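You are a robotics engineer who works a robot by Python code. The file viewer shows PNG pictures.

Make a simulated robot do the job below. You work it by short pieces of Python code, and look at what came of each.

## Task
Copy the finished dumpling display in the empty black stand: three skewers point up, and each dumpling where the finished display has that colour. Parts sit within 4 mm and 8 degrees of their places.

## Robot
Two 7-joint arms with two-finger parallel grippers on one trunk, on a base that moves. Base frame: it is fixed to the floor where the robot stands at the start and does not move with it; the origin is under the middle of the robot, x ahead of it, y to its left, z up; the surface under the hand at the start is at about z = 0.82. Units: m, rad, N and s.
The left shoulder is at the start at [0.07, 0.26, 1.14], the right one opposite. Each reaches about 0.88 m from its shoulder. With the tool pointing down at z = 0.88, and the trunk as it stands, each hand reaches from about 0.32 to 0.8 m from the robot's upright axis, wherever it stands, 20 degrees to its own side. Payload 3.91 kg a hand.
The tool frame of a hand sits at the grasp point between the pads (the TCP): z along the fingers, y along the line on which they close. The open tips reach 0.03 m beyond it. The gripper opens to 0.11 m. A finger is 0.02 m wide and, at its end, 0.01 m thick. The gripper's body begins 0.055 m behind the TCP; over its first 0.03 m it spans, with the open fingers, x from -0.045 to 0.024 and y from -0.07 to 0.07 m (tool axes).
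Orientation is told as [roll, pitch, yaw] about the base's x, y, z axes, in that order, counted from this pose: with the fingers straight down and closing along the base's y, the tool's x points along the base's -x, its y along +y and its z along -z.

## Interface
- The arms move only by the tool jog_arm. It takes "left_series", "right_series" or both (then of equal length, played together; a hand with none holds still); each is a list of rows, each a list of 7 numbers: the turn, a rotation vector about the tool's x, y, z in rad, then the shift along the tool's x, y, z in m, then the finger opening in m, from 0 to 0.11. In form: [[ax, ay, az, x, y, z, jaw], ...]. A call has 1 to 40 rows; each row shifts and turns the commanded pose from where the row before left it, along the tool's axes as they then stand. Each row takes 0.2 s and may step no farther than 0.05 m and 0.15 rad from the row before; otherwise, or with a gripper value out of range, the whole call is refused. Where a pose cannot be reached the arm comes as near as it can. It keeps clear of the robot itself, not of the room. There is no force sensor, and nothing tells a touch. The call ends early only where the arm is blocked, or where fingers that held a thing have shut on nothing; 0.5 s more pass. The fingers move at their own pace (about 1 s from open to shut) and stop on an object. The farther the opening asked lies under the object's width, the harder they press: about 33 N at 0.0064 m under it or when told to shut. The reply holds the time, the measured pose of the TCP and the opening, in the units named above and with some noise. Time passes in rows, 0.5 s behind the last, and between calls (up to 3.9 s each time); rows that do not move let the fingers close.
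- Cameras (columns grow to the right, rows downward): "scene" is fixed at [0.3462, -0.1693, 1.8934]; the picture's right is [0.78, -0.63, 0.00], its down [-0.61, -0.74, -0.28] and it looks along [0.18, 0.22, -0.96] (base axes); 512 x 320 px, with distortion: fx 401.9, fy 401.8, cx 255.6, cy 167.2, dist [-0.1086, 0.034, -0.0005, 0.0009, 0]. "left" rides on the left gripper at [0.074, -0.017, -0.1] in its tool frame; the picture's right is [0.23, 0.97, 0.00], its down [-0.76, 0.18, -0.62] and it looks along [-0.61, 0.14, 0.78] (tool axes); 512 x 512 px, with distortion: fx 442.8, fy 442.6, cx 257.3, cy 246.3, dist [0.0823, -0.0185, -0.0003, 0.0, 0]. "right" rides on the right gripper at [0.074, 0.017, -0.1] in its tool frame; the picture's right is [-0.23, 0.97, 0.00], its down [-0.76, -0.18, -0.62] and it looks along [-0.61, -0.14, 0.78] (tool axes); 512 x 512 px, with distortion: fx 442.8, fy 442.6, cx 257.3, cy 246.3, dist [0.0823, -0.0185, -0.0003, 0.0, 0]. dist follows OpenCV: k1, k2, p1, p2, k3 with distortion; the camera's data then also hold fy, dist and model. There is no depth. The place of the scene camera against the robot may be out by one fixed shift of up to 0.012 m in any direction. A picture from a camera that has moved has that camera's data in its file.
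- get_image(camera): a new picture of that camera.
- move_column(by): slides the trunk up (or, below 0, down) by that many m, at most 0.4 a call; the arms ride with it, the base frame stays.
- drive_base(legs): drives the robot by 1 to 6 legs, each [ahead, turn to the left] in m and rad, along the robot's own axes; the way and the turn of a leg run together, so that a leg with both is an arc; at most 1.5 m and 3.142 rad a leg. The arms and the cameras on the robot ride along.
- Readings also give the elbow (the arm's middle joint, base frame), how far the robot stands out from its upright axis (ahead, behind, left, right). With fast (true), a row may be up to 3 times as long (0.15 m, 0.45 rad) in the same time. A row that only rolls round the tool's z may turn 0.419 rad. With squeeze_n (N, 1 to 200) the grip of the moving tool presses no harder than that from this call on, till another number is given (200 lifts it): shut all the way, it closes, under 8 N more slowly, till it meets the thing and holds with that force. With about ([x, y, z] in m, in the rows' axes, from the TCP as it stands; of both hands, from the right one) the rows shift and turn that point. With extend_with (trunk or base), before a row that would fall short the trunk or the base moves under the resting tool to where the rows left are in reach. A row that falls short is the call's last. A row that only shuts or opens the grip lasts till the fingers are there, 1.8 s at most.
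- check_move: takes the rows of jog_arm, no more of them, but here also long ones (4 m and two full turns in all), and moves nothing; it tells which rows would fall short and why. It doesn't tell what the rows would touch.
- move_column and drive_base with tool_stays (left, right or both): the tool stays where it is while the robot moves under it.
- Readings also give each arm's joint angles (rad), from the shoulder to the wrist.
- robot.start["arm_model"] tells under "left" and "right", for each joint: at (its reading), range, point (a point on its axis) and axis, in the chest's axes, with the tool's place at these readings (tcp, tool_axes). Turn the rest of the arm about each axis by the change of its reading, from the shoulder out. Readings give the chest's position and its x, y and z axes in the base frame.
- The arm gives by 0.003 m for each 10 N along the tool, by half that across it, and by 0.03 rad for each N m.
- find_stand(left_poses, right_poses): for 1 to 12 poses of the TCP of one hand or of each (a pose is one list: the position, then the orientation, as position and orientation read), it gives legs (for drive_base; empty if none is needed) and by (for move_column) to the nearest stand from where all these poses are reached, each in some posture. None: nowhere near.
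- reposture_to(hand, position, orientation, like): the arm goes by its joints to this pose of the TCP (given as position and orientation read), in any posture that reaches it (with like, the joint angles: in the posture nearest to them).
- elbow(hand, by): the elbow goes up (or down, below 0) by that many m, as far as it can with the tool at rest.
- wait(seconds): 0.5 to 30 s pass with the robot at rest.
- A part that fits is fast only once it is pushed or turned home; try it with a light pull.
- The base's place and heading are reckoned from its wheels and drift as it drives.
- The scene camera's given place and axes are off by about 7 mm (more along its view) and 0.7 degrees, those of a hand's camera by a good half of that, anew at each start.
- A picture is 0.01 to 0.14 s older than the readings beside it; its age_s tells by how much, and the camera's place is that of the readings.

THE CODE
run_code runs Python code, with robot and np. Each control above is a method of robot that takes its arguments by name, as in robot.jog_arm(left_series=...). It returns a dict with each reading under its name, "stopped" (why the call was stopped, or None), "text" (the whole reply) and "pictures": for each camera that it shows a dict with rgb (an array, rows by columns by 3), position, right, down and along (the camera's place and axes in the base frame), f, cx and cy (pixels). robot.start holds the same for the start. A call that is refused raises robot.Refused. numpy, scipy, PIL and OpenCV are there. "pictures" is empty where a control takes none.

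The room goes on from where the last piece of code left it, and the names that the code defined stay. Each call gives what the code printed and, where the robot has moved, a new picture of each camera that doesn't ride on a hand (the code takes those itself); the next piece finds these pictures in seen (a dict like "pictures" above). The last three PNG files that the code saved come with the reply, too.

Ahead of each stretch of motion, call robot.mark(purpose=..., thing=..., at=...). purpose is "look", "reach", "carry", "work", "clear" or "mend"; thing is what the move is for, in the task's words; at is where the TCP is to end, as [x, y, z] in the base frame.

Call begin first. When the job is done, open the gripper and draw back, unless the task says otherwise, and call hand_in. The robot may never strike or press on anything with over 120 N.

Request:
begin()

```text
The code runs in /workdir/runs/start0.
time: 0.0
left_position: [0.5747, 0.2642, 1.1327]
left_orientation: [-0.001, -0.001, 0.001]
left_grip_width: 0.1101
left_joint angles: [2.327, 0.349, -2.197, 1.337, -1.459, 0.75, 2.372]
left_elbow: [0.3466, 0.3685, 1.3766]
right_position: [0.3526, -0.1566, 1.1042]
right_orientation: [0.003, -0.003, -0.002]
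right_grip_width: 0.1102
right_joint angles: [2.32, 0.478, -1.588, 2.316, -1.319, 0.703, -2.787]
right_elbow: [0.3266, -0.4083, 1.3781]
trunk travel left (down, up): [-0.65, 0.29]
robot x, y, heading: [-0.0042, -0.0008, 0.002]
stands out: [0.629, 0.284, 0.449, 0.469]
chest position: [0.0004, -0.001, 1.1394]
chest axes: [[1.0, 0.0, -0.0002], [0.0, 1.0, 0.0], [0.0002, 0.0, 1.0]]
at 0 s; pictures: scene
```

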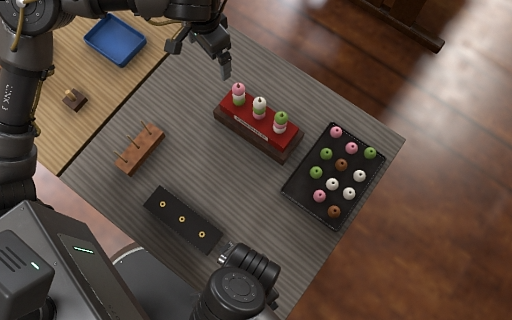

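```python
from PIL import Image
import cv2, json
print(robot.start.keys())
print(robot.start['pictures'].keys())
p=robot.start['pictures']['scene']
print({k:v for k,v in p.items() if k!='rgb'})
print(robot.start['arm_model'])
im=Image.fromarray(p['rgb']); im.crop((100,60,420,280)).resize((1600,1100),Image.BICUBIC).save('s0.png')
for c in ['left','right']:
    r=robot.get_image(camera=c)
    print(r.keys())
    q=r['pictures'][c]
    print({k:v for k,v in q.items() if k!='rgb'})
    Image.fromarray(q['rgb']).resize((1024,1024),Image.BICUBIC).save(c+'0.png')
```

```text
dict_keys(['stopped', 'text', 'time', 'left_position', 'left_orientation', 'left_grip_width', 'left_joint angles', 'left_elbow', 'right_position', 'right_orientation', 'right_grip_width', 'right_joint angles', 'right_elbow', 'trunk travel left (down, up)', 'robot x, y, heading', 'stands out', 'chest position', 'chest axes', 'pictures', 'arm_model'])
dict_keys(['scene', 'right', 'left'])
{'position': array([ 0.3462, -0.1693,  1.8934]), 'right': array([ 0.776 , -0.6308,  0.    ]), 'down': array([-0.6051, -0.7444, -0.2824]), 'along': array([ 0.1781,  0.2192, -0.9593]), 'f': 401.9, 'cx': 255.6, 'cy': 167.2, 'fy': 401.8, 'dist': array([-0.1086,  0.034 , -0.0005,  0.0009,  0.    ]), 'model': 'radial', 'age_s': 0.018}
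{'left': {'at': [2.3267, 0.34837, -2.19719, 1.33657, -1.45997, 0.75067, 2.37225], 'range': [[-1.15192, 2.96706], [-0.40143, 2.56563], [-2.56563, 2.56563], [0.03491, 2.51327], [-1.46608, 1.46608], [-2.00713, 2.00713], [-3.00197, 3.00197]], 'point': [[0.0698, 0.1878, 0.0001], [0.0698, 0.2601, 0.0001], [0.1474, 0.2989, 0.0733], [0.3473, 0.3657, 0.2368], [0.5366, 0.2279, 0.2392], [0.5746, 0.2647, 0.1825], [0.5746, 0.2647, 0.1275]], 'axis': [[0.0, -1.0, 0.0], [-0.686, 0.0, 0.7276], [-0.6839, -0.3413, -0.6448], [0.4102, 0.551, -0.7267], [-0.5251, -0.5087, -0.6822], [-0.6957, 0.7184, -0.0002], [-0.0003, 0.0, 1.0]], 'slides': [False, False, False, False, False, False, False], 'tcp': [0.5747, 0.2647, -0.0075], 'tool_axes': [[-1.0, 0.0, -0.0003], [0.0, 1.0, 0.0], [0.0003, 0.0, -1.0]]}, 'right': {'at': [2.31954, 0.47857, -1.58895, 2.31605, -1.3186, 0.70267, -2.78659], 'range': [[-1.15192, 2.96706], [-0.40143, 2.56563], [-2.56563, 2.56563], [0.03491, 2.51327], [-1.46608, 1.46608], [-2.00713, 2.00713], [-3.00197, 3.00197]], 'point': [[0.0698, -0.1878, 0.0001], [0.0698, -0.2602, 0.0001], [0.1436, -0.3124, 0.0687], [0.3267, -0.4069, 0.2381], [0.3061, -0.1749, 0.2143], [0.3532, -0.1574, 0.1552], [0.3533, -0.1574, 0.1002]], 'axis': [[0.0, -1.0, 0.0], [0.6809, 0.0, -0.7324], [0.6501, -0.4605, 0.6044], [-0.6746, 0.0162, 0.738], [0.7149, 0.2634, 0.6477], [-0.3464, 0.9381, 0.0009], [0.0015, 0.0015, -1.0]], 'slides': [False, False, False, False, False, False, False], 'tcp': [0.3535, -0.1572, -0.0348], 'tool_axes': [[-1.0, 0.0013, -0.0014], [0.0013, 1.0, 0.0015], [0.0015, 0.0015, -1.0]]}}
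dict_keys(['stopped', 'text', 'taken', 'pictures'])
{'position': array([0.5013, 0.2469, 1.2328]), 'right': array([-2.278e-01,  9.738e-01, -4.000e-04]), 'down': array([0.7613, 0.1784, 0.6234]), 'along': array([ 0.6071,  0.1416, -0.7819]), 'f': 442.8, 'cx': 257.3, 'cy': 246.3, 'fy': 442.6, 'dist': array([ 0.0823, -0.0185, -0.0003,  0.    ,  0.    ]), 'model': 'radial', 'age_s': 0.038}
dict_keys(['stopped', 'text', 'taken', 'pictures'])
{'position': array([ 0.2806, -0.1385,  1.2065]), 'right': array([0.2286, 0.9735, 0.0024]), 'down': array([ 0.7609, -0.1802,  0.6234]), 'along': array([ 0.6073, -0.1407, -0.7819]), 'f': 442.8, 'cx': 257.3, 'cy': 246.3, 'fy': 442.6, 'dist': array([ 0.0823, -0.0185, -0.0003,  0.    ,  0.    ]), 'model': 'radial', 'age_s': 0.028}
at 0 s; pictures: s0.png, left0.png, right0.png
```

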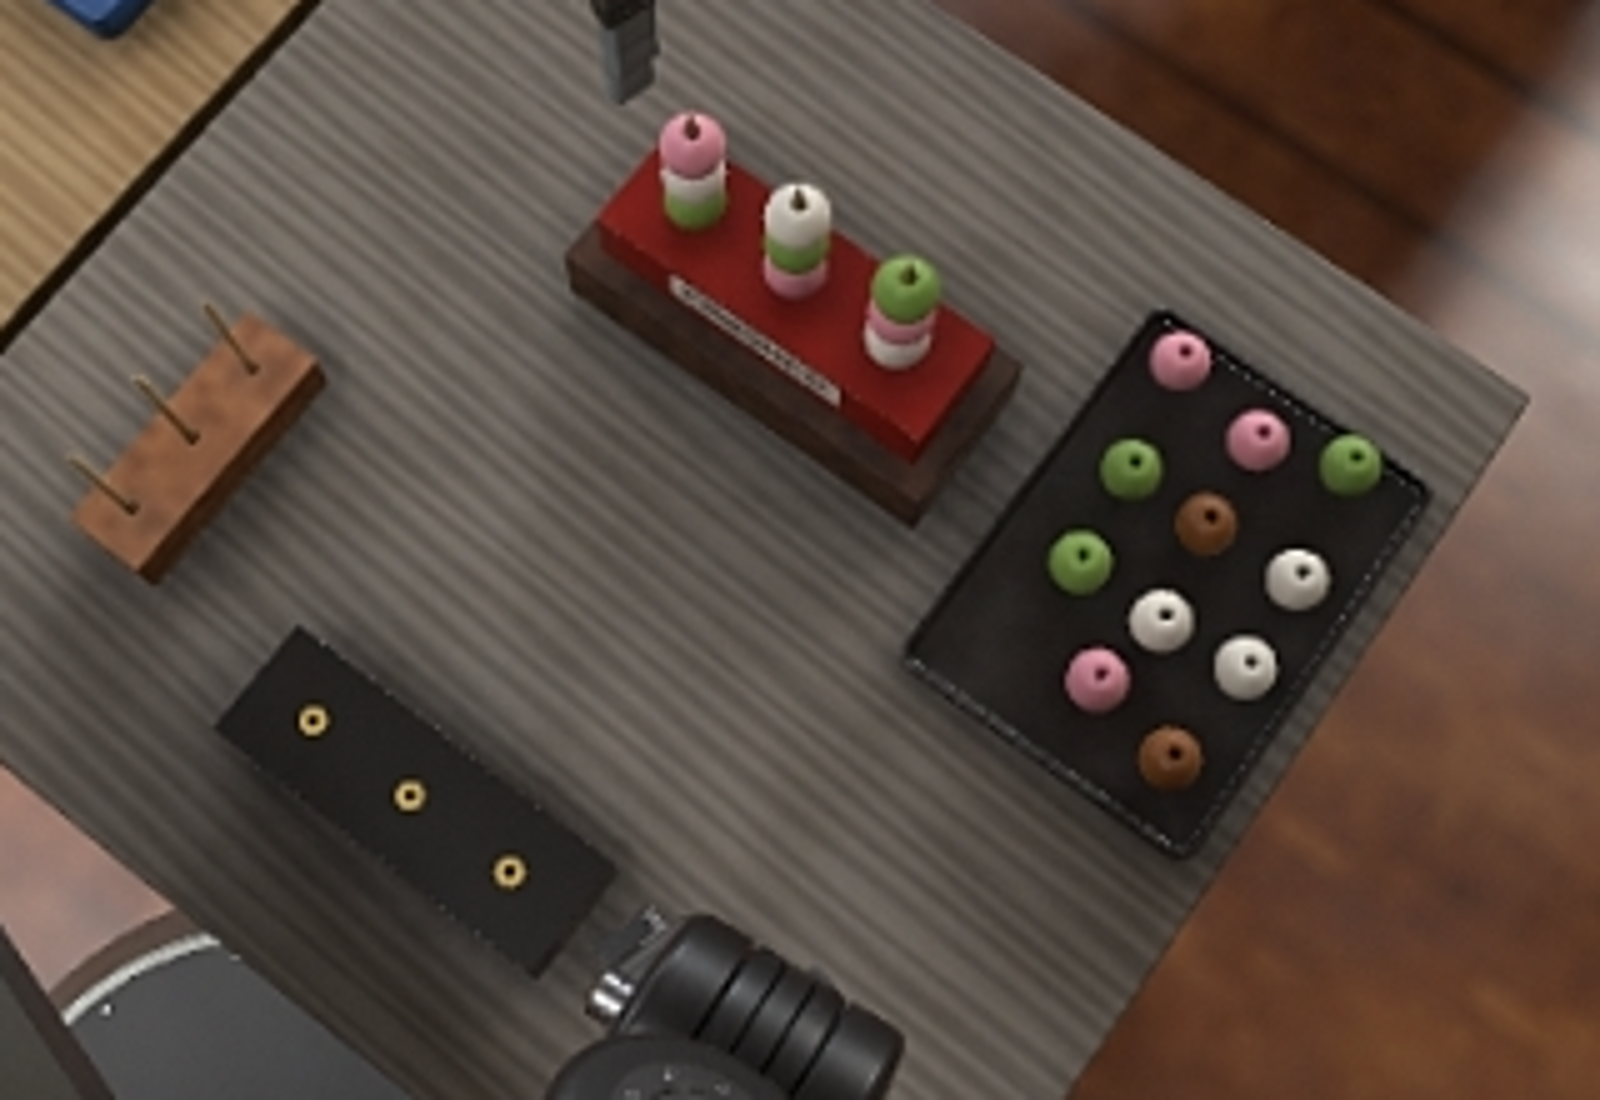

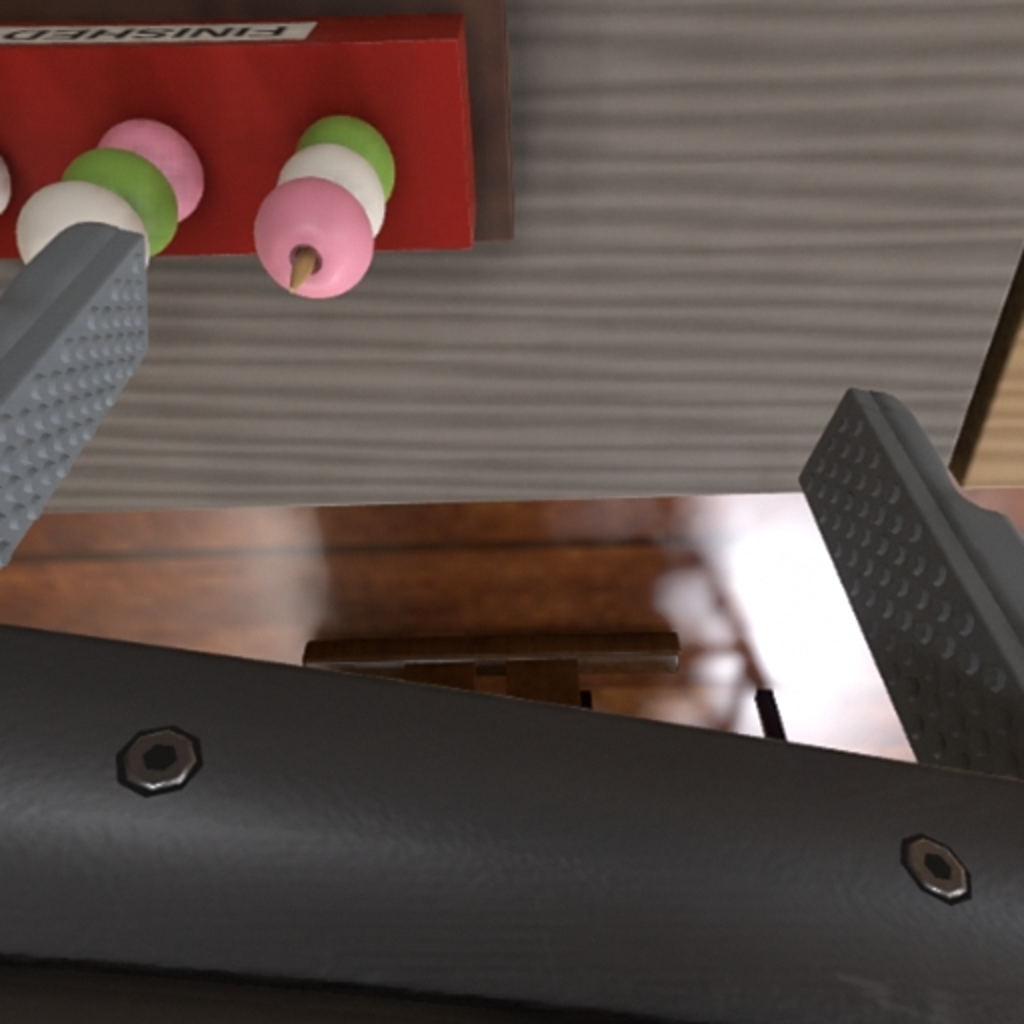

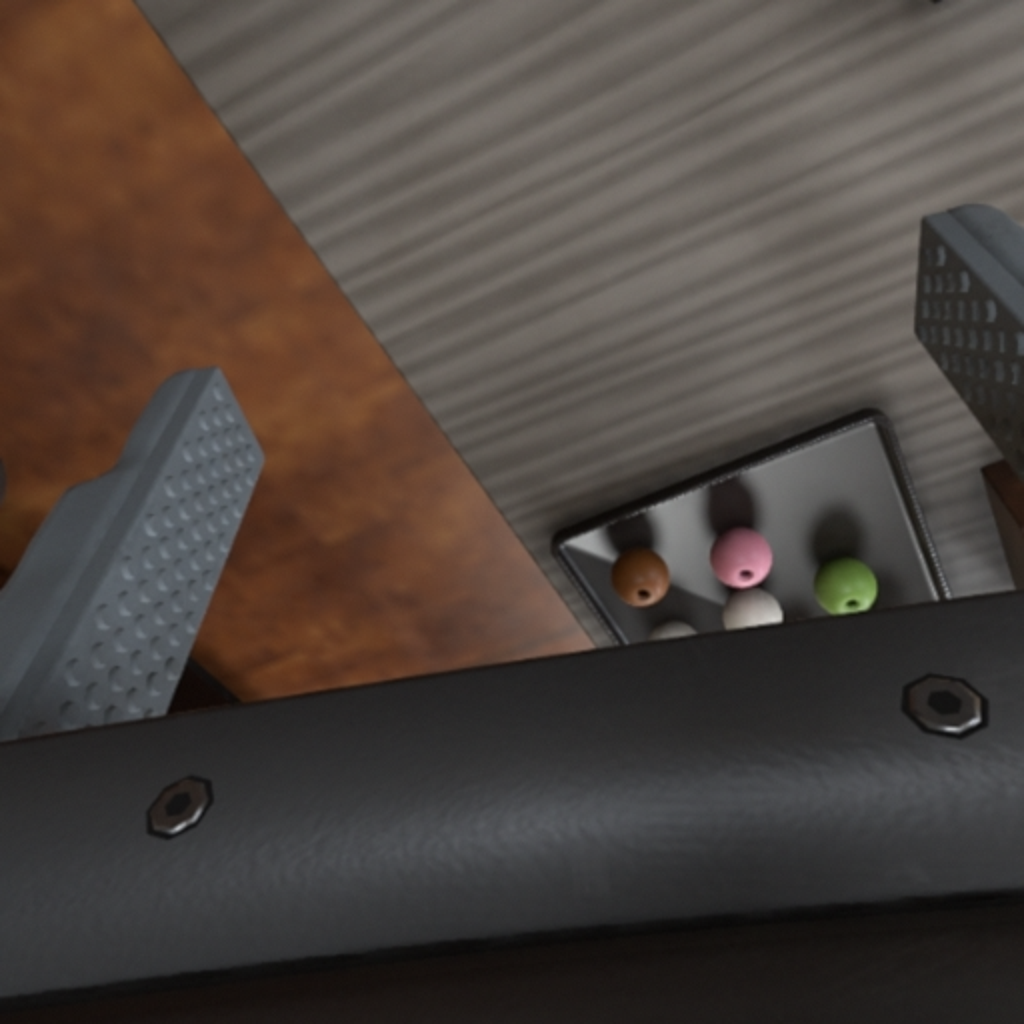

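```python
from scipy.spatial.transform import Rotation as Rot
from scipy.optimize import least_squares
def grab(c,n=6):
    ps=[robot.get_image(camera=c)['pictures'][c] for i in range(n)]
    q=dict(ps[0])
    q['rgb']=np.mean([p['rgb'].astype(float) for p in ps],0)
    for k in ['position','right','down','along']:
        q[k]=np.mean([p[k] for p in ps],0)
    q['sd']=np.std([p['position'] for p in ps],0)
    return q
def KK(p): return np.array([[p['f'],0,p['cx']],[0,p['fy'],p['cy']],[0,0,1.]])
def RR(p):
    M=np.array([p['right'],p['down'],p['along']]).T
    u,s,vt=np.linalg.svd(M); return u@vt
def ray(p,uv):
    n=cv2.undistortPointsIter(np.array([[uv]],float),KK(p),np.array(p['dist']),None,None,(3,50,1e-9))[0,0]
    d=RR(p)@np.array([n[0],n[1],1]); return d/np.linalg.norm(d)
def onz(p,uv,z):
    d=ray(p,uv); return p['position']+d*(z-p['position'][2])/d[2]
def proj(p,X):
    X=np.atleast_2d(X); Y=(X-p['position'])@RR(p)
    uv=cv2.projectPoints(Y.astype(float),np.zeros(3),np.zeros(3),KK(p),np.array(p['dist']))[0][:,0]
    return uv if len(uv)>1 else uv[0]
def tri(obs):
    A=np.zeros((3,3));b=np.zeros(3)
    for p,uv in obs:
        d=ray(p,uv);M=np.eye(3)-np.outer(d,d);A+=M;b+=M@p['position']
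    X=np.linalg.solve(A,b)
    return X,[np.round(proj(p,X)-np.array(uv),1) for p,uv in obs]
def crop(p,box,s,name,gain=1.0,gamma=1.0,pts=None,grid=True):
    x0,y0,x1,y1=box
    a=np.clip(p['rgb'][y0:y1,x0:x1]/255.*gain,0,1)**gamma*255
    a=cv2.resize(a.astype(np.float32),None,fx=s,fy=s,interpolation=cv2.INTER_CUBIC)
    a=np.ascontiguousarray(np.clip(a,0,255).astype(np.uint8))
    if grid:
        st=10 if s>=5 else (20 if s>=3 else 50)
        for x in range(-(-x0//st)*st,x1,st):
            X=int((x-x0+.5)*s); cv2.line(a,(X,0),(X,8),(255,255,0),1); cv2.putText(a,str(x),(X-12,22),0,0.4,(255,255,0),1)
        for y in range(-(-y0//st)*st,y1,st):
            Y=int((y-y0+.5)*s); cv2.line(a,(0,Y),(8,Y),(255,255,0),1); cv2.putText(a,str(y),(10,Y+4),0,0.4,(255,255,0),1)
    if pts is not None:
        for u,v in np.atleast_2d(pts):
            cv2.drawMarker(a,(int(round((u-x0+.5)*s-.5)),int(round((v-y0+.5)*s-.5))),(0,255,255),cv2.MARKER_CROSS,9,1)
    Image.fromarray(a).save(name)
np.set_printoptions(precision=4,suppress=True)
S0=grab('scene',12); L0=grab('left',6); R0=grab('right',6)
print(L0['sd'],R0['sd'])
crop(S0,(105,110,235,260),8,'a.png',gamma=0.8)
crop(S0,(205,70,315,175),10,'b.png',gamma=0.8)
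crop(S0,(275,115,395,240),9,'c.png',gamma=0.8)
```

```text
[0. 0. 0.] [0. 0. 0.]
at 0 s; pictures: a.png, b.png, c.png
```

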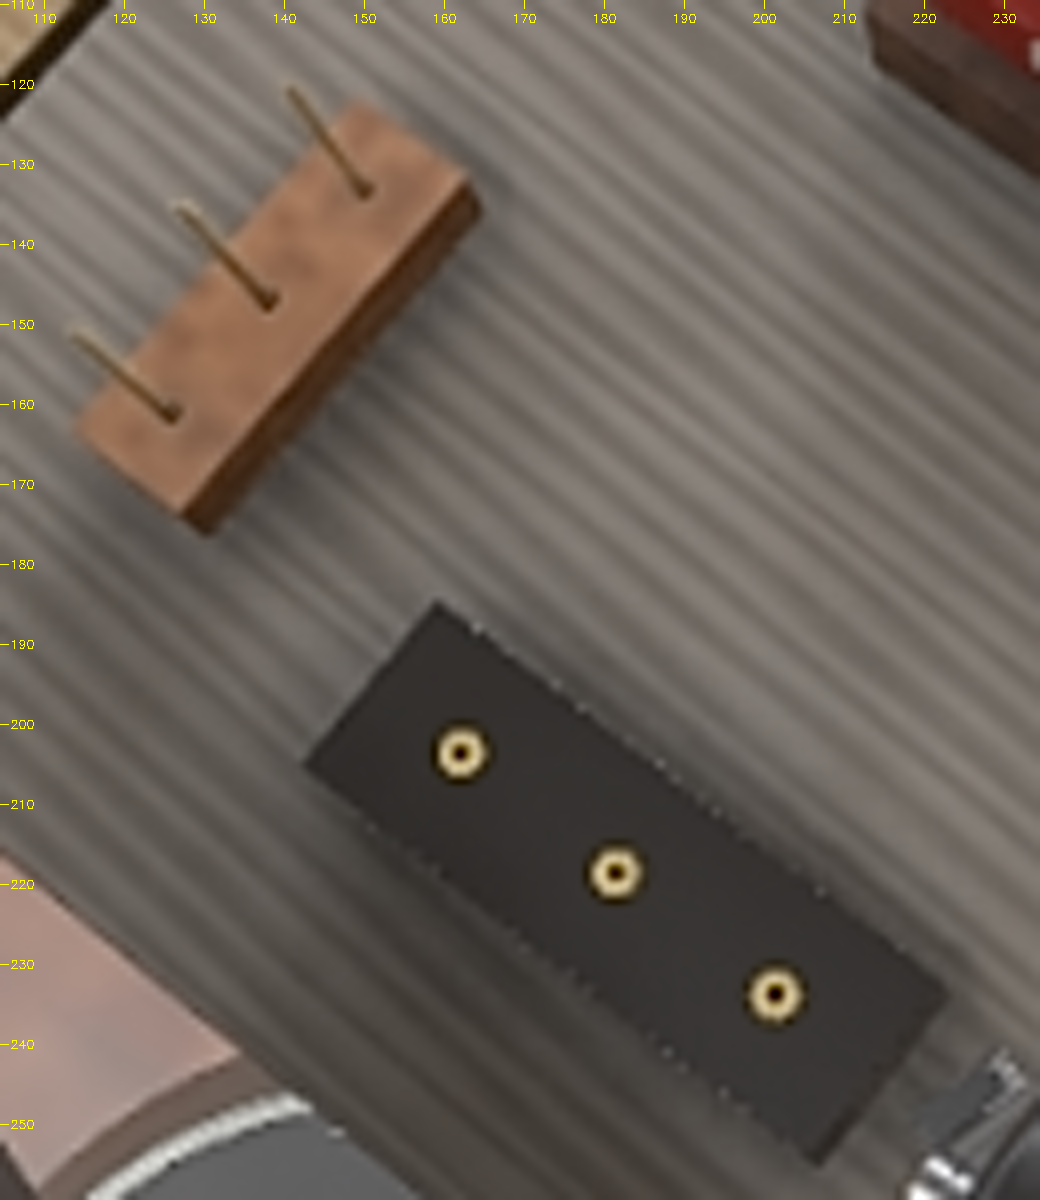

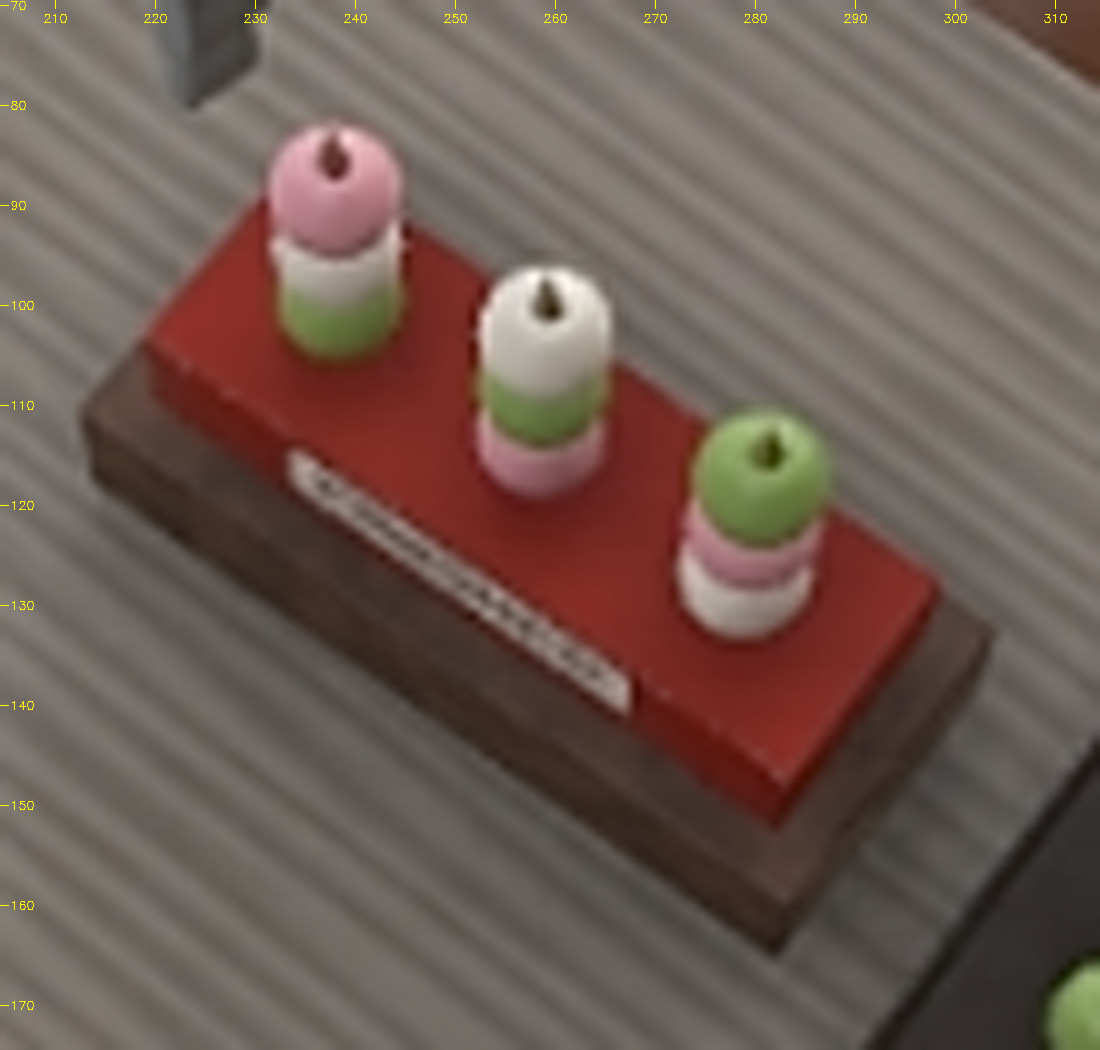

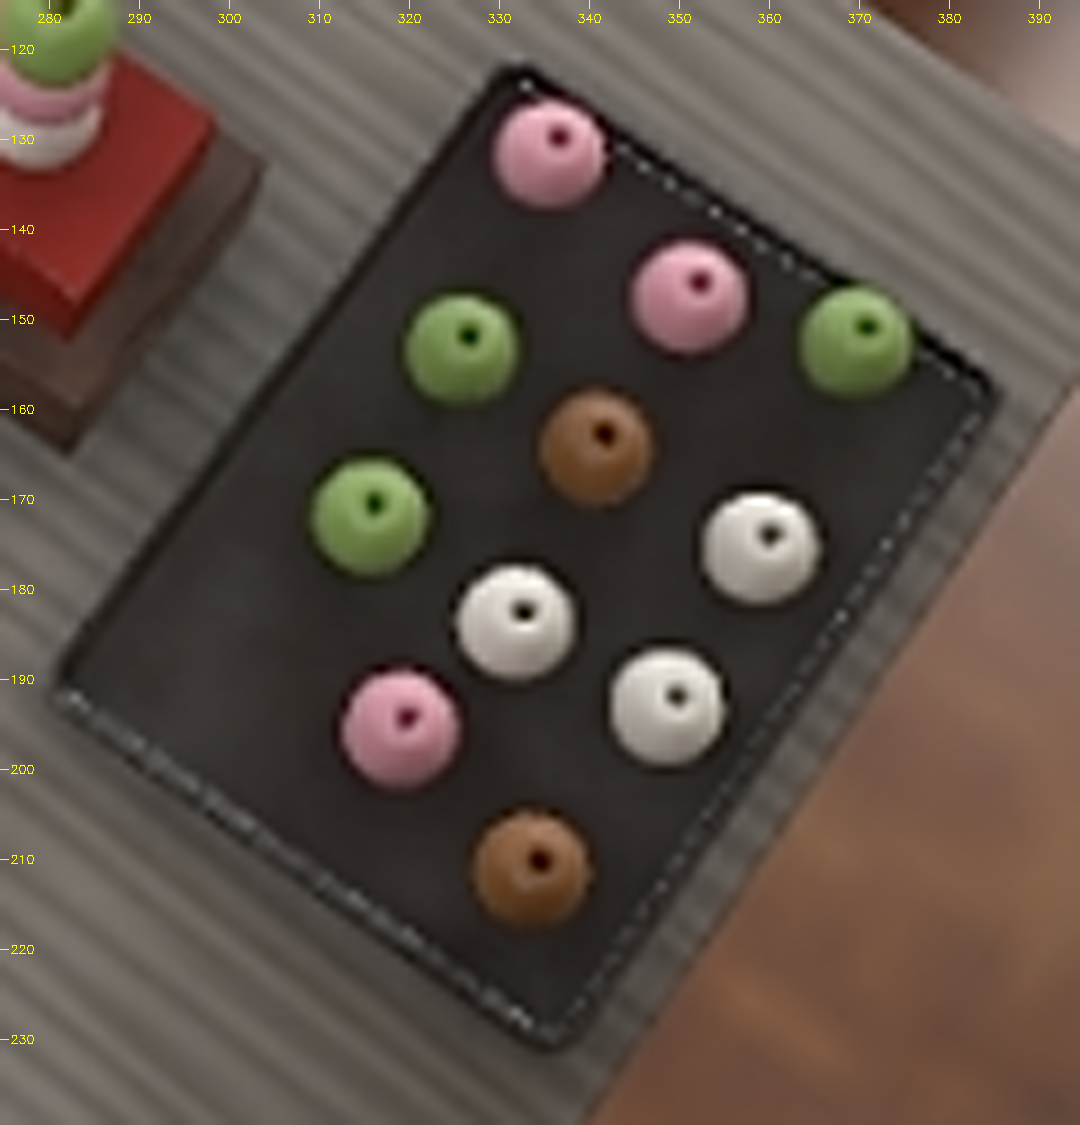

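```python
a=robot.get_image(camera='scene');b=robot.get_image(camera='scene')
print(np.abs(a['pictures']['scene']['rgb'].astype(float)-b['pictures']['scene']['rgb']).mean(), a['text'],a['taken'])
print('pink top ball',tri([(S0,(238.1,88.4)),(L0,(156.8,118.5))]))
print('pink tip',tri([(S0,(238,83)),(L0,(146,146))]))
print('green bot',tri([(S0,(238.4,99.2)),(L0,(172,82))]))
print('red corner',tri([(S0,(219,103.7)),(L0,(232,18.5))]))
print('tray brown',tri([(S0,(333.6,211)),(R0,(320,288.3))]))
print('tray pink',tri([(S0,(319,195.5)),(R0,(370.5,278.6))]))
print('tray green',tri([(S0,(315.6,171.9)),(R0,(422.7,293.6))]))
for n,uv in dict(h1=(162,203.5),h2=(181.4,218.5),h3=(201.4,233.7),c1=(159.2,184.5),c2=(142.3,205),c3=(206.8,255),c4=(222.8,233.8),k1=(150,133.3),k2=(138,147.2),k3=(126,161.2),r1=(163,131.7),r2=(127,173.5),r3=(113.5,163),r4=(149.5,121.6)).items():
    print(n,onz(S0,uv,0.85),onz(S0,uv,0.86))
for uv in [(130.3,176.6),(164.7,135.8),(282,165),(214,117)]: print(onz(S0,uv,0.82))
for uv in [(140.5,120.3),(126.6,135),(113.2,150.7)]: print(onz(S0,uv,0.93),onz(S0,uv,0.95))
balls_uv=dict(p1=(335.6,131.7),p2=(351.1,147.5),g1=(369.6,152.4),g2=(325.8,153.3),b1=(340.8,164.3),g3=(315.6,171.9),w1=(359,175.4),w2=(331.8,183.6),w3=(348.6,193.1),p3=(319,195.5),b2=(333.6,211))
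for n,uv in balls_uv.items(): print(n,onz(S0,uv,0.84))
```

```text
0.8251953125 taken 
pink top ball (array([0.6048, 0.2167, 1.0068]), [array([ 0.1, -0.1]), array([-0.1, -0.5])])
pink tip (array([0.6061, 0.2164, 1.0349]), [array([ 0.2, -0.4]), array([-0.4, -2.2])])
green bot (array([0.6035, 0.2164, 0.9511]), [array([ 0.3, -0.4]), array([-0.1, -2.4])])
red corner (array([0.5629, 0.2462, 0.9318]), [array([ 0.9, -0.7]), array([ 1.1, -5.7])])
tray brown (array([ 0.6208, -0.1511,  0.8608]), [array([-0.7, -0.9]), array([-2.8,  0.3])])
tray pink (array([ 0.6179, -0.0968,  0.8621]), [array([-0.6, -0.6]), array([-2.1,  0.4])])
tray green (array([ 0.6539, -0.0434,  0.8609]), [array([-0.4, -0.3]), array([-1.4,  0.3])])
h1 [0.2836 0.1479 0.85  ] [0.2842 0.1448 0.86  ]
h2 [0.3003 0.083  0.85  ] [0.3008 0.0806 0.86  ]
h3 [0.3173 0.0182 0.85  ] [0.3176 0.0164 0.86  ]
c1 [0.308 0.195 0.85 ] [0.3083 0.1915 0.86  ]
c2 [0.2399 0.1778 0.85  ] [0.2409 0.1745 0.86  ]
c3 [ 0.2951 -0.034   0.85  ] [ 0.2956 -0.0353  0.86  ]
c4 [ 0.3605 -0.0169  0.85  ] [ 0.3604 -0.0184  0.86  ]
k1 [0.3728 0.3324 0.85  ] [0.3726 0.3276 0.86  ]
k2 [0.3231 0.3198 0.85  ] [0.3233 0.3151 0.86  ]
k3 [0.274  0.3073 0.85  ] [0.2747 0.3028 0.86  ]
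r1 [0.4041 0.3129 0.85  ] [0.4036 0.3083 0.86  ]
r2 [0.2565 0.2763 0.85  ] [0.2574 0.272  0.86  ]
r3 [0.2438 0.3253 0.85  ] [0.2448 0.3205 0.86  ]
r4 [0.3919 0.3626 0.85  ] [0.3914 0.3575 0.86  ]
[0.2563 0.2757 0.82  ]
[0.4023 0.3133 0.82  ]
[0.6067 0.0344 0.82  ]
[0.5476 0.2698 0.82  ]
[0.372  0.3401 0.93  ] [0.3714 0.3295 0.95  ]
[0.3204 0.3292 0.93  ] [0.3209 0.3189 0.95  ]
[0.2692 0.3156 0.93  ] [0.2708 0.3055 0.95  ]
p1 [0.7825 0.0101 0.84  ]
p2 [ 0.7845 -0.0522  0.84  ]
g1 [ 0.8152 -0.0956  0.84  ]
g2 [ 0.7179 -0.0201  0.84  ]
b1 [ 0.7288 -0.07    0.84  ]
g3 [ 0.6604 -0.0423  0.84  ]
w1 [ 0.7463 -0.1251  0.84  ]
w2 [ 0.6727 -0.0948  0.84  ]
w3 [ 0.6904 -0.1433  0.84  ]
p3 [ 0.6239 -0.0975  0.84  ]
b2 [ 0.6261 -0.1538  0.84  ]
at 0 s; pictures: none, as the robot has not moved
```

```python
R00=np.diag([-1.,1,-1])
def ori2R(o): return Rot.from_euler('xyz',o).as_matrix()@R00
def R2ori(R): return Rot.from_matrix(R@R00).as_euler('xyz')
def Ryt(yaw,tilt=0): return ori2R([0,np.radians(tilt),np.radians(yaw)])
print(Ryt(180,30))
state=robot.start
def pose(h,st=None):
    st=st or state
    return np.array(st[h+'_position']),ori2R(st[h+'_orientation'])
def rows_from(p,R,poses):
    out=[]
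    for q,Q,j in poses:
        out.append(list(Rot.from_matrix(R.T@Q).as_rotvec())+list(R.T@(np.array(q)-p))+[j]); p,R=np.array(q),Q
    return [[float(x) for x in r] for r in out]
def chk(h,poses):
    p,R=pose(h)
    r=robot.check_move(**{h+'_series':rows_from(p,R,[(q,Q,0.04) for q,Q in poses])})
    return r['text']
for yaw in [0,-45,-76,-120,-166,14]:
    Q=Ryt(yaw)
    print(yaw,chk('left',[((0.372,0.327,1.0),Q),((0.372,0.327,0.93),Q),((0.372,0.327,1.0),Q),((0.318,0.015,1.0),Q),((0.318,0.015,0.93),Q),((0.318,0.015,1.0),Q),((0.275,0.30,1.0),Q),((0.275,0.30,0.93),Q),((0.275,0.30,1.0),Q),((0.285,0.14,1.0),Q),((0.285,0.14,0.93),Q)]))
print('tray corner',tri([(S0,(281,191.5)),(R0,(438,206))]),tri([(S0,(336,231)),(R0,(277,272))]))
print('riser corner',tri([(S0,(283.3,158.5)),(R0,(490,234))]))
```

```text
[[ 0.866 -0.     0.5  ]
 [-0.    -1.    -0.   ]
 [ 0.5    0.    -0.866]]
0 left hand would fall short: row 4, 5, 6, 7, 8, 9, 10, 11 (row 4: joint 3, 7 at its end (1 is at the shoulder); short by 0.311 m and 0.0 rad; the last pose is in reach with the trunk moved by 0.15 m; with extend_with the robot looks for a place from which the rows are in reach)
-45 left hand would fall short: row 4, 5, 6, 7, 8, 9, 10, 11 (row 4: joint 7 at its end (1 is at the shoulder); short by 0.051 m and 0.0 rad; the last pose is in reach with the trunk moved by 0.15 m; with extend_with the robot looks for a place from which the rows are in reach)
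-76 left hand would fall short: row 7, 8, 9, 10, 11 (row 7: joint 4 at its end (1 is at the shoulder); short by 0.191 m and 0.0 rad; the last pose is in reach with the trunk moved by 0.15 m; with extend_with the robot looks for a place from which the rows are in reach)
-120 left hand would fall short: row 7, 8, 9, 10, 11 (row 7: joint 4 at its end (1 is at the shoulder); short by 0.191 m and 0.0 rad; the last pose is in reach with the trunk moved by 0.15 m; with extend_with the robot looks for a place from which the rows are in reach)
-166 left hand would fall short: row 7, 8, 9, 10, 11 (row 7: joint 3, 4 at its end (1 is at the shoulder); short by 0.188 m and 0.0 rad; the last pose is in reach with the trunk moved by 0.15 m; with extend_with the robot looks for a place from which the rows are in reach)
14 left hand would fall short: row 1, 2, 3, 4, 5, 6, 7, 8, 9, 10, 11 (row 1: joint 5, 7 at its end (1 is at the shoulder); short by 0.084 m and 0.07 rad; the last pose is in reach with the trunk moved by 0.15 m; with extend_with the robot looks for a place from which the rows are in reach)
tray corner (array([ 0.5497, -0.0252,  0.8499]), [array([-0.2, -0.1]), array([-0.7,  0.3])]) (array([ 0.5928, -0.1933,  0.8538]), [array([-0.8, -1.3]), array([-3.6,  0.1])])
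riser corner (array([0.6241, 0.0439, 0.8163]), [array([1.2, 0.6]), array([ 3.7, -1.4])])
at 0 s; pictures: scene
```

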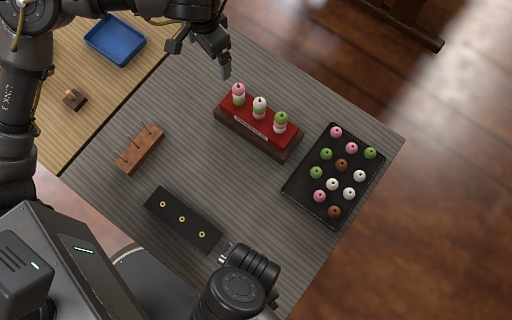

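```python
AM=robot.start['arm_model']
def rodr(a,t):
    a=np.array(a)/np.linalg.norm(a);K=np.array([[0,-a[2],a[1]],[a[2],0,-a[0]],[-a[1],a[0],0]])
    return np.eye(3)+np.sin(t)*K+(1-np.cos(t))*K@K
def fk(h,q,full=False):
    m=AM[h];R=np.eye(3);t=np.zeros(3);pts=[];ax=[]
    for i in range(7):
        p=np.array(m['point'][i]);pts.append(R@p+t);ax.append(R@np.array(m['axis'][i]))
        Q=rodr(m['axis'][i],q[i]-m['at'][i]); t=R@(p-Q@p)+t; R=R@Q
    P=R@np.array(m['tcp'])+t; T=R@np.array(m['tool_axes']).T
    return (P,T,np.array(pts),np.array(ax)) if full else (P,T)
def ik(h,P,T,q0,it=60):
    rg=np.array(AM[h]['range']);q=np.array(q0,float)
    for k in range(it):
        p,R,pts,ax=fk(h,q,True)
        e=np.r_[P-p,0.3*Rot.from_matrix(T@R.T).as_rotvec()]
        J=np.r_[np.cross(ax,p-pts).T,0.3*ax.T]
        Ji=J.T@np.linalg.inv(J@J.T+1e-4*np.eye(6))
        g=np.exp(-(q-rg[:,0])/0.25)-np.exp(-(rg[:,1]-q)/0.25)
        dq=Ji@e+(np.eye(7)-Ji@J)@g*(0.4 if k<it-6 else 0)
        dq*=min(1,0.3/np.abs(dq).max()); q=np.clip(q+dq,rg[:,0],rg[:,1])
    return q,np.linalg.norm(e),np.minimum(q-rg[:,0],rg[:,1]-q),pts
import time
t0=time.time()
for dz in [0.1,0.15,0.2,0.25]:
  C=np.array([0,0,1.14+dz])
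  for yaw in [-45,-76,-120,-166]:
    s=''
    q=AM['left']['at']
    for P in [(0.372,0.327,1.0),(0.275,0.30,1.02),(0.275,0.30,0.93),(0.285,0.14,1.02),(0.318,0.015,1.02),(0.318,0.015,0.93)]:
        q,e,m,pts=ik('left',np.array(P)-C,Ryt(yaw),q,30)
        s+=' %.2f(j%d)%s'%(m.min(),m.argmin()+1,'X' if e>1e-3 else ' ')
    print('L',dz,yaw,s)
print(time.time()-t0)
for dz in [0,0.1,0.2]:
  C=np.array([0,0,1.14+dz])
  for tilt in [0,25]:
   for yaw in [135,180,225,270]:
    s=''
    q=AM['right']['at']
    q,_,_,_=ik('right',np.array((0.5,-0.15,1.0))-C,Ryt(90),q,20)
    q,_,_,_=ik('right',np.array((0.6,-0.15,1.0))-C,Ryt(180),q,20)
    for P in [(0.81,-0.096,0.87),(0.78,0.01,0.87),(0.62,-0.097,0.87),(0.318,0.015,1.03),(0.318,0.015,0.89),(0.285,0.14,1.03),(0.285,0.14,0.89)]:
        q,e,m,pts=ik('right',np.array(P)-C,Ryt(yaw,tilt),q,30)
        s+=' %.2f(j%d)%s'%(m.min(),m.argmin()+1,'X' if e>1e-3 else ' ')
    print('R',dz,tilt,yaw,s)
```

```text
L 0.1 -45  0.10(j4)  0.00(j4)X 0.00(j4)X 0.00(j4)X 0.00(j7)X 0.00(j7)X
L 0.1 -76  0.10(j4)  0.00(j4)X 0.00(j4)X 0.00(j4)X 0.24(j4)  0.27(j2) 
L 0.1 -120  0.10(j4)  0.00(j4)X 0.00(j4)X 0.00(j4)X 0.24(j4)  0.26(j2) 
L 0.1 -166  0.10(j4)  0.00(j4)X 0.00(j4)X 0.00(j4)X 0.24(j4)  0.26(j2) 
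L 0.15 -45  0.14(j4)  0.00(j4)X 0.00(j4)X 0.00(j4)X 0.00(j7)X 0.03(j7) 
L 0.15 -76  0.14(j4)  0.00(j4)X 0.00(j4)X 0.00(j4)X 0.27(j4)  0.26(j2) 
L 0.15 -120  0.14(j4)  0.00(j4)X 0.00(j4)X 0.00(j4)X 0.27(j4)  0.26(j2) 
L 0.15 -166  0.14(j4)  0.00(j4)X 0.00(j4)X 0.00(j4)X 0.27(j4)  0.26(j2) 
L 0.2 -45  0.22(j4)  0.00(j4)X 0.06(j4)  0.00(j4)X 0.00(j7)X 0.13(j7) 
L 0.2 -76  0.22(j4)  0.00(j4)X 0.06(j4)  0.00(j4)X 0.26(j2)  0.28(j2) 
L 0.2 -120  0.22(j4)  0.00(j4)X 0.06(j4)  0.00(j4)X 0.26(j2)  0.27(j2) 
L 0.2 -166  0.22(j4)  0.00(j4)X 0.06(j4)  0.00(j4)X 0.26(j2)  0.27(j2) 
L 0.25 -45  0.31(j4)  0.00(j4)X 0.21(j4)  0.01(j7)  0.05(j7)  0.26(j7) 
L 0.25 -76  0.31(j4)  0.00(j4)X 0.21(j4)  0.07(j4)  0.26(j2)  0.30(j2) 
L 0.25 -120  0.31(j4)  0.00(j4)X 0.21(j4)  0.07(j4)  0.26(j2)  0.30(j2) 
L 0.25 -166  0.31(j4)  0.00(j4)X 0.21(j4)  0.07(j4)  0.26(j2)  0.30(j2) 
1.5367989540100098
R 0 0 135  0.00(j3)X 0.00(j3)X 0.36(j5)  0.35(j2)  0.23(j2)  0.03(j2)  0.00(j2)X
R 0 0 180  0.00(j3)X 0.00(j3)X 0.00(j2)X 0.00(j2)X 0.00(j1)X 0.00(j2)X 0.00(j2)X
R 0 0 225  0.00(j3)X 0.00(j3)X 0.00(j2)X 0.00(j1)X 0.00(j1)X 0.00(j1)X 0.00(j1)X
R 0 0 270  0.00(j3)X 0.00(j3)X 0.00(j2)X 0.00(j2)X 0.00(j1)X 0.00(j1)X 0.00(j1)X
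R 0 25 135  0.00(j3)X 0.00(j2)X 0.00(j2)X 0.00(j2)X 0.00(j1)X 0.00(j1)X 0.00(j1)X
R 0 25 180  0.00(j3)X 0.00(j2)X 0.41(j5)  0.16(j4)  0.00(j2)X 0.00(j2)X 0.00(j2)X
R 0 25 225  0.00(j3)X 0.00(j3)X 0.00(j2)X 0.00(j1)X 0.00(j1)X 0.00(j1)X 0.00(j1)X
R 0 25 270  0.00(j3)X 0.00(j3)X 0.00(j2)X 0.00(j1)X 0.00(j1)X 0.00(j1)X 0.00(j1)X
R 0.1 0 135  0.00(j3)X 0.00(j3)X 0.00(j2)X 0.00(j1)X 0.00(j4)X 0.00(j2)X 0.00(j2)X
R 0.1 0 180  0.00(j3)X 0.00(j3)X 0.00(j2)X 0.00(j1)X 0.00(j1)X 0.00(j6)X 0.00(j2)X
R 0.1 0 225  0.00(j3)X 0.00(j3)X 0.00(j2)X 0.00(j2)X 0.00(j1)X 0.00(j1)X 0.00(j1)X
R 0.1 0 270  0.00(j3)X 0.00(j3)X 0.38(j5)  0.25(j2)  0.20(j2)  0.00(j2)X 0.00(j2)X
R 0.1 25 135  0.00(j3)X 0.00(j2)X 0.00(j2)X 0.00(j2)X 0.11(j6)X 0.00(j1)X 0.00(j2)X
R 0.1 25 180  0.00(j3)X 0.00(j2)X 0.00(j2)X 0.00(j1)X 0.00(j1)X 0.00(j1)X 0.00(j1)X
R 0.1 25 225  0.00(j3)X 0.00(j3)X 0.66(j3)  0.03(j4)  0.18(j2)  0.00(j2)X 0.00(j2)X
R 0.1 25 270  0.00(j3)X 0.00(j3)X 0.00(j2)X 0.00(j1)X 0.00(j1)X 0.00(j1)X 0.00(j1)X
R 0.2 0 135  0.00(j3)X 0.00(j3)X 0.20(j5)  0.20(j2)  0.23(j2)  0.00(j2)X 0.00(j2)X
R 0.2 0 180  0.00(j3)X 0.00(j3)X 0.21(j5)  0.20(j2)  0.23(j2)  0.00(j2)X 0.00(j2)X
R 0.2 0 225  0.00(j3)X 0.00(j3)X 0.21(j5)  0.20(j2)  0.23(j2)  0.00(j2)X 0.00(j2)X
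R 0.2 0 270  0.00(j3)X 0.00(j3)X 0.24(j5)  0.20(j2)  0.23(j2)  0.00(j2)X 0.00(j2)X
R 0.2 25 135  0.00(j3)X 0.00(j2)X 0.00(j2)X 0.00(j7)X 0.00(j2)X 0.00(j2)X 0.00(j2)X
R 0.2 25 180  0.00(j3)X 0.00(j2)X 0.00(j2)X 0.00(j1)X 0.00(j1)X 0.00(j1)X 0.00(j1)X
R 0.2 25 225  0.00(j3)X 0.00(j3)X 0.00(j2)X 0.00(j1)X 0.00(j1)X 0.00(j1)X 0.00(j1)X
R 0.2 25 270  0.00(j3)X 0.01(j3)X 0.56(j3)  0.22(j4)  0.51(j4)  0.18(j2)  0.29(j2)
at 0 s; pictures: none, as the robot has not moved
```

```python
from scipy.optimize import minimize
def ikm(h,P,T,q0):
    rg=np.array(AM[h]['range'])
    def ce(q):
        p,R=fk(h,q); return np.r_[P-p,0.3*Rot.from_matrix(T@R.T).as_rotvec()]
    def cj(q):
        p,R,pts,ax=fk(h,q,True); return -np.r_[np.cross(ax,p-pts).T,0.3*ax.T]
    f=lambda q:0.02*np.sum(np.exp(-(q-rg[:,0])/0.2)+np.exp(-(rg[:,1]-q)/0.2))
    g=lambda q:0.02*(-np.exp(-(q-rg[:,0])/0.2)+np.exp(-(rg[:,1]-q)/0.2))/0.2
    r=minimize(f,q0,jac=g,method='SLSQP',bounds=rg,constraints=dict(type='eq',fun=ce,jac=cj),options=dict(maxiter=40,ftol=1e-6))
    q=r.x;return q,np.linalg.norm(ce(q)),np.minimum(q-rg[:,0],rg[:,1]-q)
rng=np.random.default_rng(0)
C=np.array([0,0,1.24])
rg=np.array(AM['right']['range'])
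for P,T in [((0.81,-0.096,0.87),Ryt(195,25)),((0.30,0.08,1.0),Ryt(250,25))]:
  for i in range(10):
    q,e,m=ikm('right',np.array(P)-C,T,rg.mean(1)+rng.normal(size=7)*0.6)
    if e<1e-3: print(q,m.min().round(2),fk('right',q,True)[2][3]+C)
  print()
print(robot.find_stand(left_poses=[[0.275,0.30,1.02,0,0,-1.3],[0.285,0.14,1.02,0,0,-1.3],[0.318,0.015,0.93,0,0,-1.3]],right_poses=[[0.81,-0.096,0.87,0,0.43,3.4],[0.285,0.14,1.02,0,0.43,4.3]])['text'])
```

```text
legs: [[0.0, -1.571], [0.075, 0.0], [0.0, 2.094]]
by: -0.2
at 0 s; pictures: scene
```

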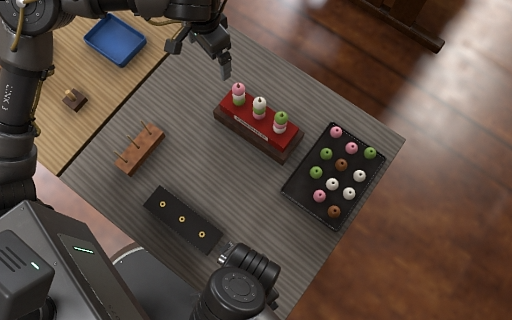

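```python
def ikls(h,P,T,q0):
    rg=np.array(AM[h]['range'])
    def F(q):
        p,R=fk(h,q); return np.r_[P-p,0.3*Rot.from_matrix(T@R.T).as_rotvec(),0.004*(np.exp(-(q-rg[:,0])/0.3)+np.exp(-(rg[:,1]-q)/0.3))]
    def J(q):
        p,R,pts,ax=fk(h,q,True); return np.r_[-np.cross(ax,p-pts).T,-0.3*ax.T,np.diag(0.004/0.3*(-np.exp(-(q-rg[:,0])/0.3)+np.exp(-(rg[:,1]-q)/0.3)))]
    r=least_squares(F,np.clip(q0,rg[:,0]+1e-3,rg[:,1]-1e-3),J,bounds=rg.T,max_nfev=60,xtol=1e-5,ftol=1e-5)
    q=r.x;return q,np.linalg.norm(F(q)[:6]),np.minimum(q-rg[:,0],rg[:,1]-q)
t0=time.time()
C=np.array([0,0,1.14])
for P,T in [((0.79,-0.096,0.87),Ryt(195,25)),((0.62,-0.096,0.87),Ryt(195,25)),((0.30,0.08,1.0),Ryt(250,25)),((0.30,0.08,1.0),Ryt(250,0)),((0.30,0.08,1.0),Ryt(290,25))]:
  for i in range(8):
    q,e,m=ikls('right',np.array(P)-C,T,rg.mean(1)+rng.normal(size=7)*0.8)
    print(round(e,4),q.round(2),m.min().round(2),fk('right',q,True)[2][3]+C)
  print()
print(time.time()-t0)
```

```text
0.0001 [ 1.23 -0.08 -0.29  0.49 -0.73 -1.17 -2.42] 0.32 [ 0.4348 -0.22    1.0438]
0.0 [ 1.12 -0.28  0.    0.65  0.46 -1.33  2.64] 0.12 [ 0.4112 -0.1553  1.0113]
0.0001 [ 1.23 -0.08 -0.29  0.49 -0.73 -1.17 -2.42] 0.32 [ 0.4348 -0.22    1.0437]
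0.0001 [ 1.23 -0.08 -0.29  0.49 -0.73 -1.17 -2.42] 0.32 [ 0.4348 -0.22    1.0437]
0.0003 [ 1.58 -0.26  2.3   0.31  0.86  0.47  0.92] 0.14 [ 0.4417 -0.1857  1.1218]
0.0003 [ 1.58 -0.26  2.3   0.31  0.86  0.47  0.92] 0.14 [ 0.4417 -0.1857  1.1218]
0.0004 [ 1.61 -0.14 -2.3   0.41 -0.81  0.46 -0.93] 0.26 [ 0.4415 -0.1829  1.1322]
0.0 [ 1.12 -0.28  0.    0.65  0.46 -1.33  2.64] 0.12 [ 0.4112 -0.1554  1.0113]

0.0 [ 1.77  0.25 -2.02  1.63 -0.97 -0.22 -0.47] 0.5 [ 0.4382 -0.3285  1.2018]
0.0002 [ 0.73  0.   -0.64  1.65  0.83 -1.94  2.74] 0.07 [ 0.34   -0.2425  0.8739]
0.0 [ 1.77  0.25 -2.02  1.63 -0.97 -0.22 -0.47] 0.5 [ 0.4382 -0.3284  1.2019]
0.2399 [ 1.53 -0.4   2.57  2.05 -1.47 -2.01  2.12] 0.0 [ 0.4234 -0.1278  1.1002]
0.1196 [-1.15  2.57  0.92  1.97 -0.65 -0.2  -0.56] 0.0 [ 0.3796 -0.4458  1.2574]
0.1196 [-1.15  2.57  0.92  1.97 -0.65 -0.2  -0.56] 0.0 [ 0.3796 -0.4458  1.2574]
0.0002 [ 0.73  0.   -0.64  1.65  0.83 -1.94  2.74] 0.07 [ 0.3399 -0.2424  0.8739]
0.0847 [ 1.96 -0.4   2.57  1.46  0.85  0.02  0.23] 0.0 [ 0.4085 -0.1278  1.2494]

0.0001 [ 2.2  -0.09 -1.71  2.33 -0.85 -0.1  -0.31] 0.18 [ 0.3746 -0.1953  1.357 ]
0.0001 [ 2.2  -0.09 -1.71  2.33 -0.85 -0.1  -0.31] 0.18 [ 0.3747 -0.1953  1.3569]
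0.0001 [ 2.2  -0.09 -1.71  2.33 -0.85 -0.1  -0.31] 0.18 [ 0.3747 -0.1953  1.3569]
0.0999 [ 1.22 -0.08 -1.89  2.51  1.47 -2.01  3.  ] 0.0 [ 0.418  -0.1989  1.0018]
0.0001 [ 2.2  -0.09 -1.71  2.33 -0.85 -0.1  -0.31] 0.18 [ 0.3748 -0.1953  1.3567]
0.3353 [ 1.47 -0.4   0.66  0.03 -1.   -1.8   3.  ] 0.0 [ 0.4261 -0.1296  1.1283]
0.0999 [ 1.22 -0.08 -1.89  2.51  1.47 -2.01  3.  ] 0.0 [ 0.418  -0.1989  1.0018]
0.0001 [ 2.2  -0.09 -1.71  2.33 -0.85 -0.1  -0.31] 0.18 [ 0.3747 -0.1953  1.3569]

0.2041 [ 1.21 -0.05 -2.06  2.51  1.47 -2.01  3.  ] 0.0 [ 0.4176 -0.215   0.9946]
0.2931 [-1.15 -0.4  -1.69  2.51  1.4  -0.    0.6 ] 0.0 [-0.2388 -0.0839  1.0065]
0.21 [ 0.25 -0.34 -0.94  2.08  0.01 -2.01  2.89] 0.0 [ 0.1727 -0.1097  0.8071]
0.0001 [ 2.26 -0.24 -1.72  2.02 -0.97  0.45 -0.44] 0.16 [ 0.3508 -0.1393  1.365 ]
0.3254 [ 1.51 -0.4   0.52  0.03 -0.79 -2.01  3.  ] 0.0 [ 0.4251 -0.1264  1.1467]
0.0001 [ 2.26 -0.24 -1.72  2.02 -0.97  0.45 -0.44] 0.16 [ 0.3509 -0.1394  1.3649]
0.2183 [-1.14  2.57  1.59  2.49 -0.98  0.32 -0.68] 0.0 [ 0.3735 -0.4404  1.2796]
0.2774 [ 2.5  -0.4   2.57  2.51  1.19  0.3  -1.27] 0.0 [ 0.3042 -0.1278  1.4078]

0.1624 [ 0.1  -0.4  -0.91  2.25  0.27 -2.01  2.  ] 0.0 [ 0.1212 -0.0898  0.8047]
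0.0 [ 2.04  0.03 -1.69  2.2  -0.78  0.18 -1.19] 0.32 [ 0.4095 -0.2426  1.3088]
0.2739 [ 1.36 -0.4   0.75  0.03 -1.47 -1.83  2.99] 0.0 [ 0.4233 -0.1316  1.0885]
0.1624 [ 0.1  -0.4  -0.91  2.25  0.27 -2.01  2.  ] 0.0 [ 0.1211 -0.0898  0.8047]
0.1624 [ 0.1  -0.4  -0.91  2.25  0.27 -2.01  2.  ] 0.0 [ 0.1211 -0.0898  0.8047]
0.3293 [ 1.44 -0.4   0.28  0.03  1.47 -2.01  0.09] 0.0 [ 0.4222 -0.12    1.1229]
0.148 [-1.15  2.57  1.44  2.46 -0.67  0.21 -1.41] 0.0 [ 0.3767 -0.4406  1.2722]
0.1459 [ 1.04 -0.1  -1.83  2.51  1.47 -2.01  2.31] 0.0 [ 0.3884 -0.1937  0.9445]

0.5845811367034912
at 0 s; pictures: none, as the robot has not moved
```

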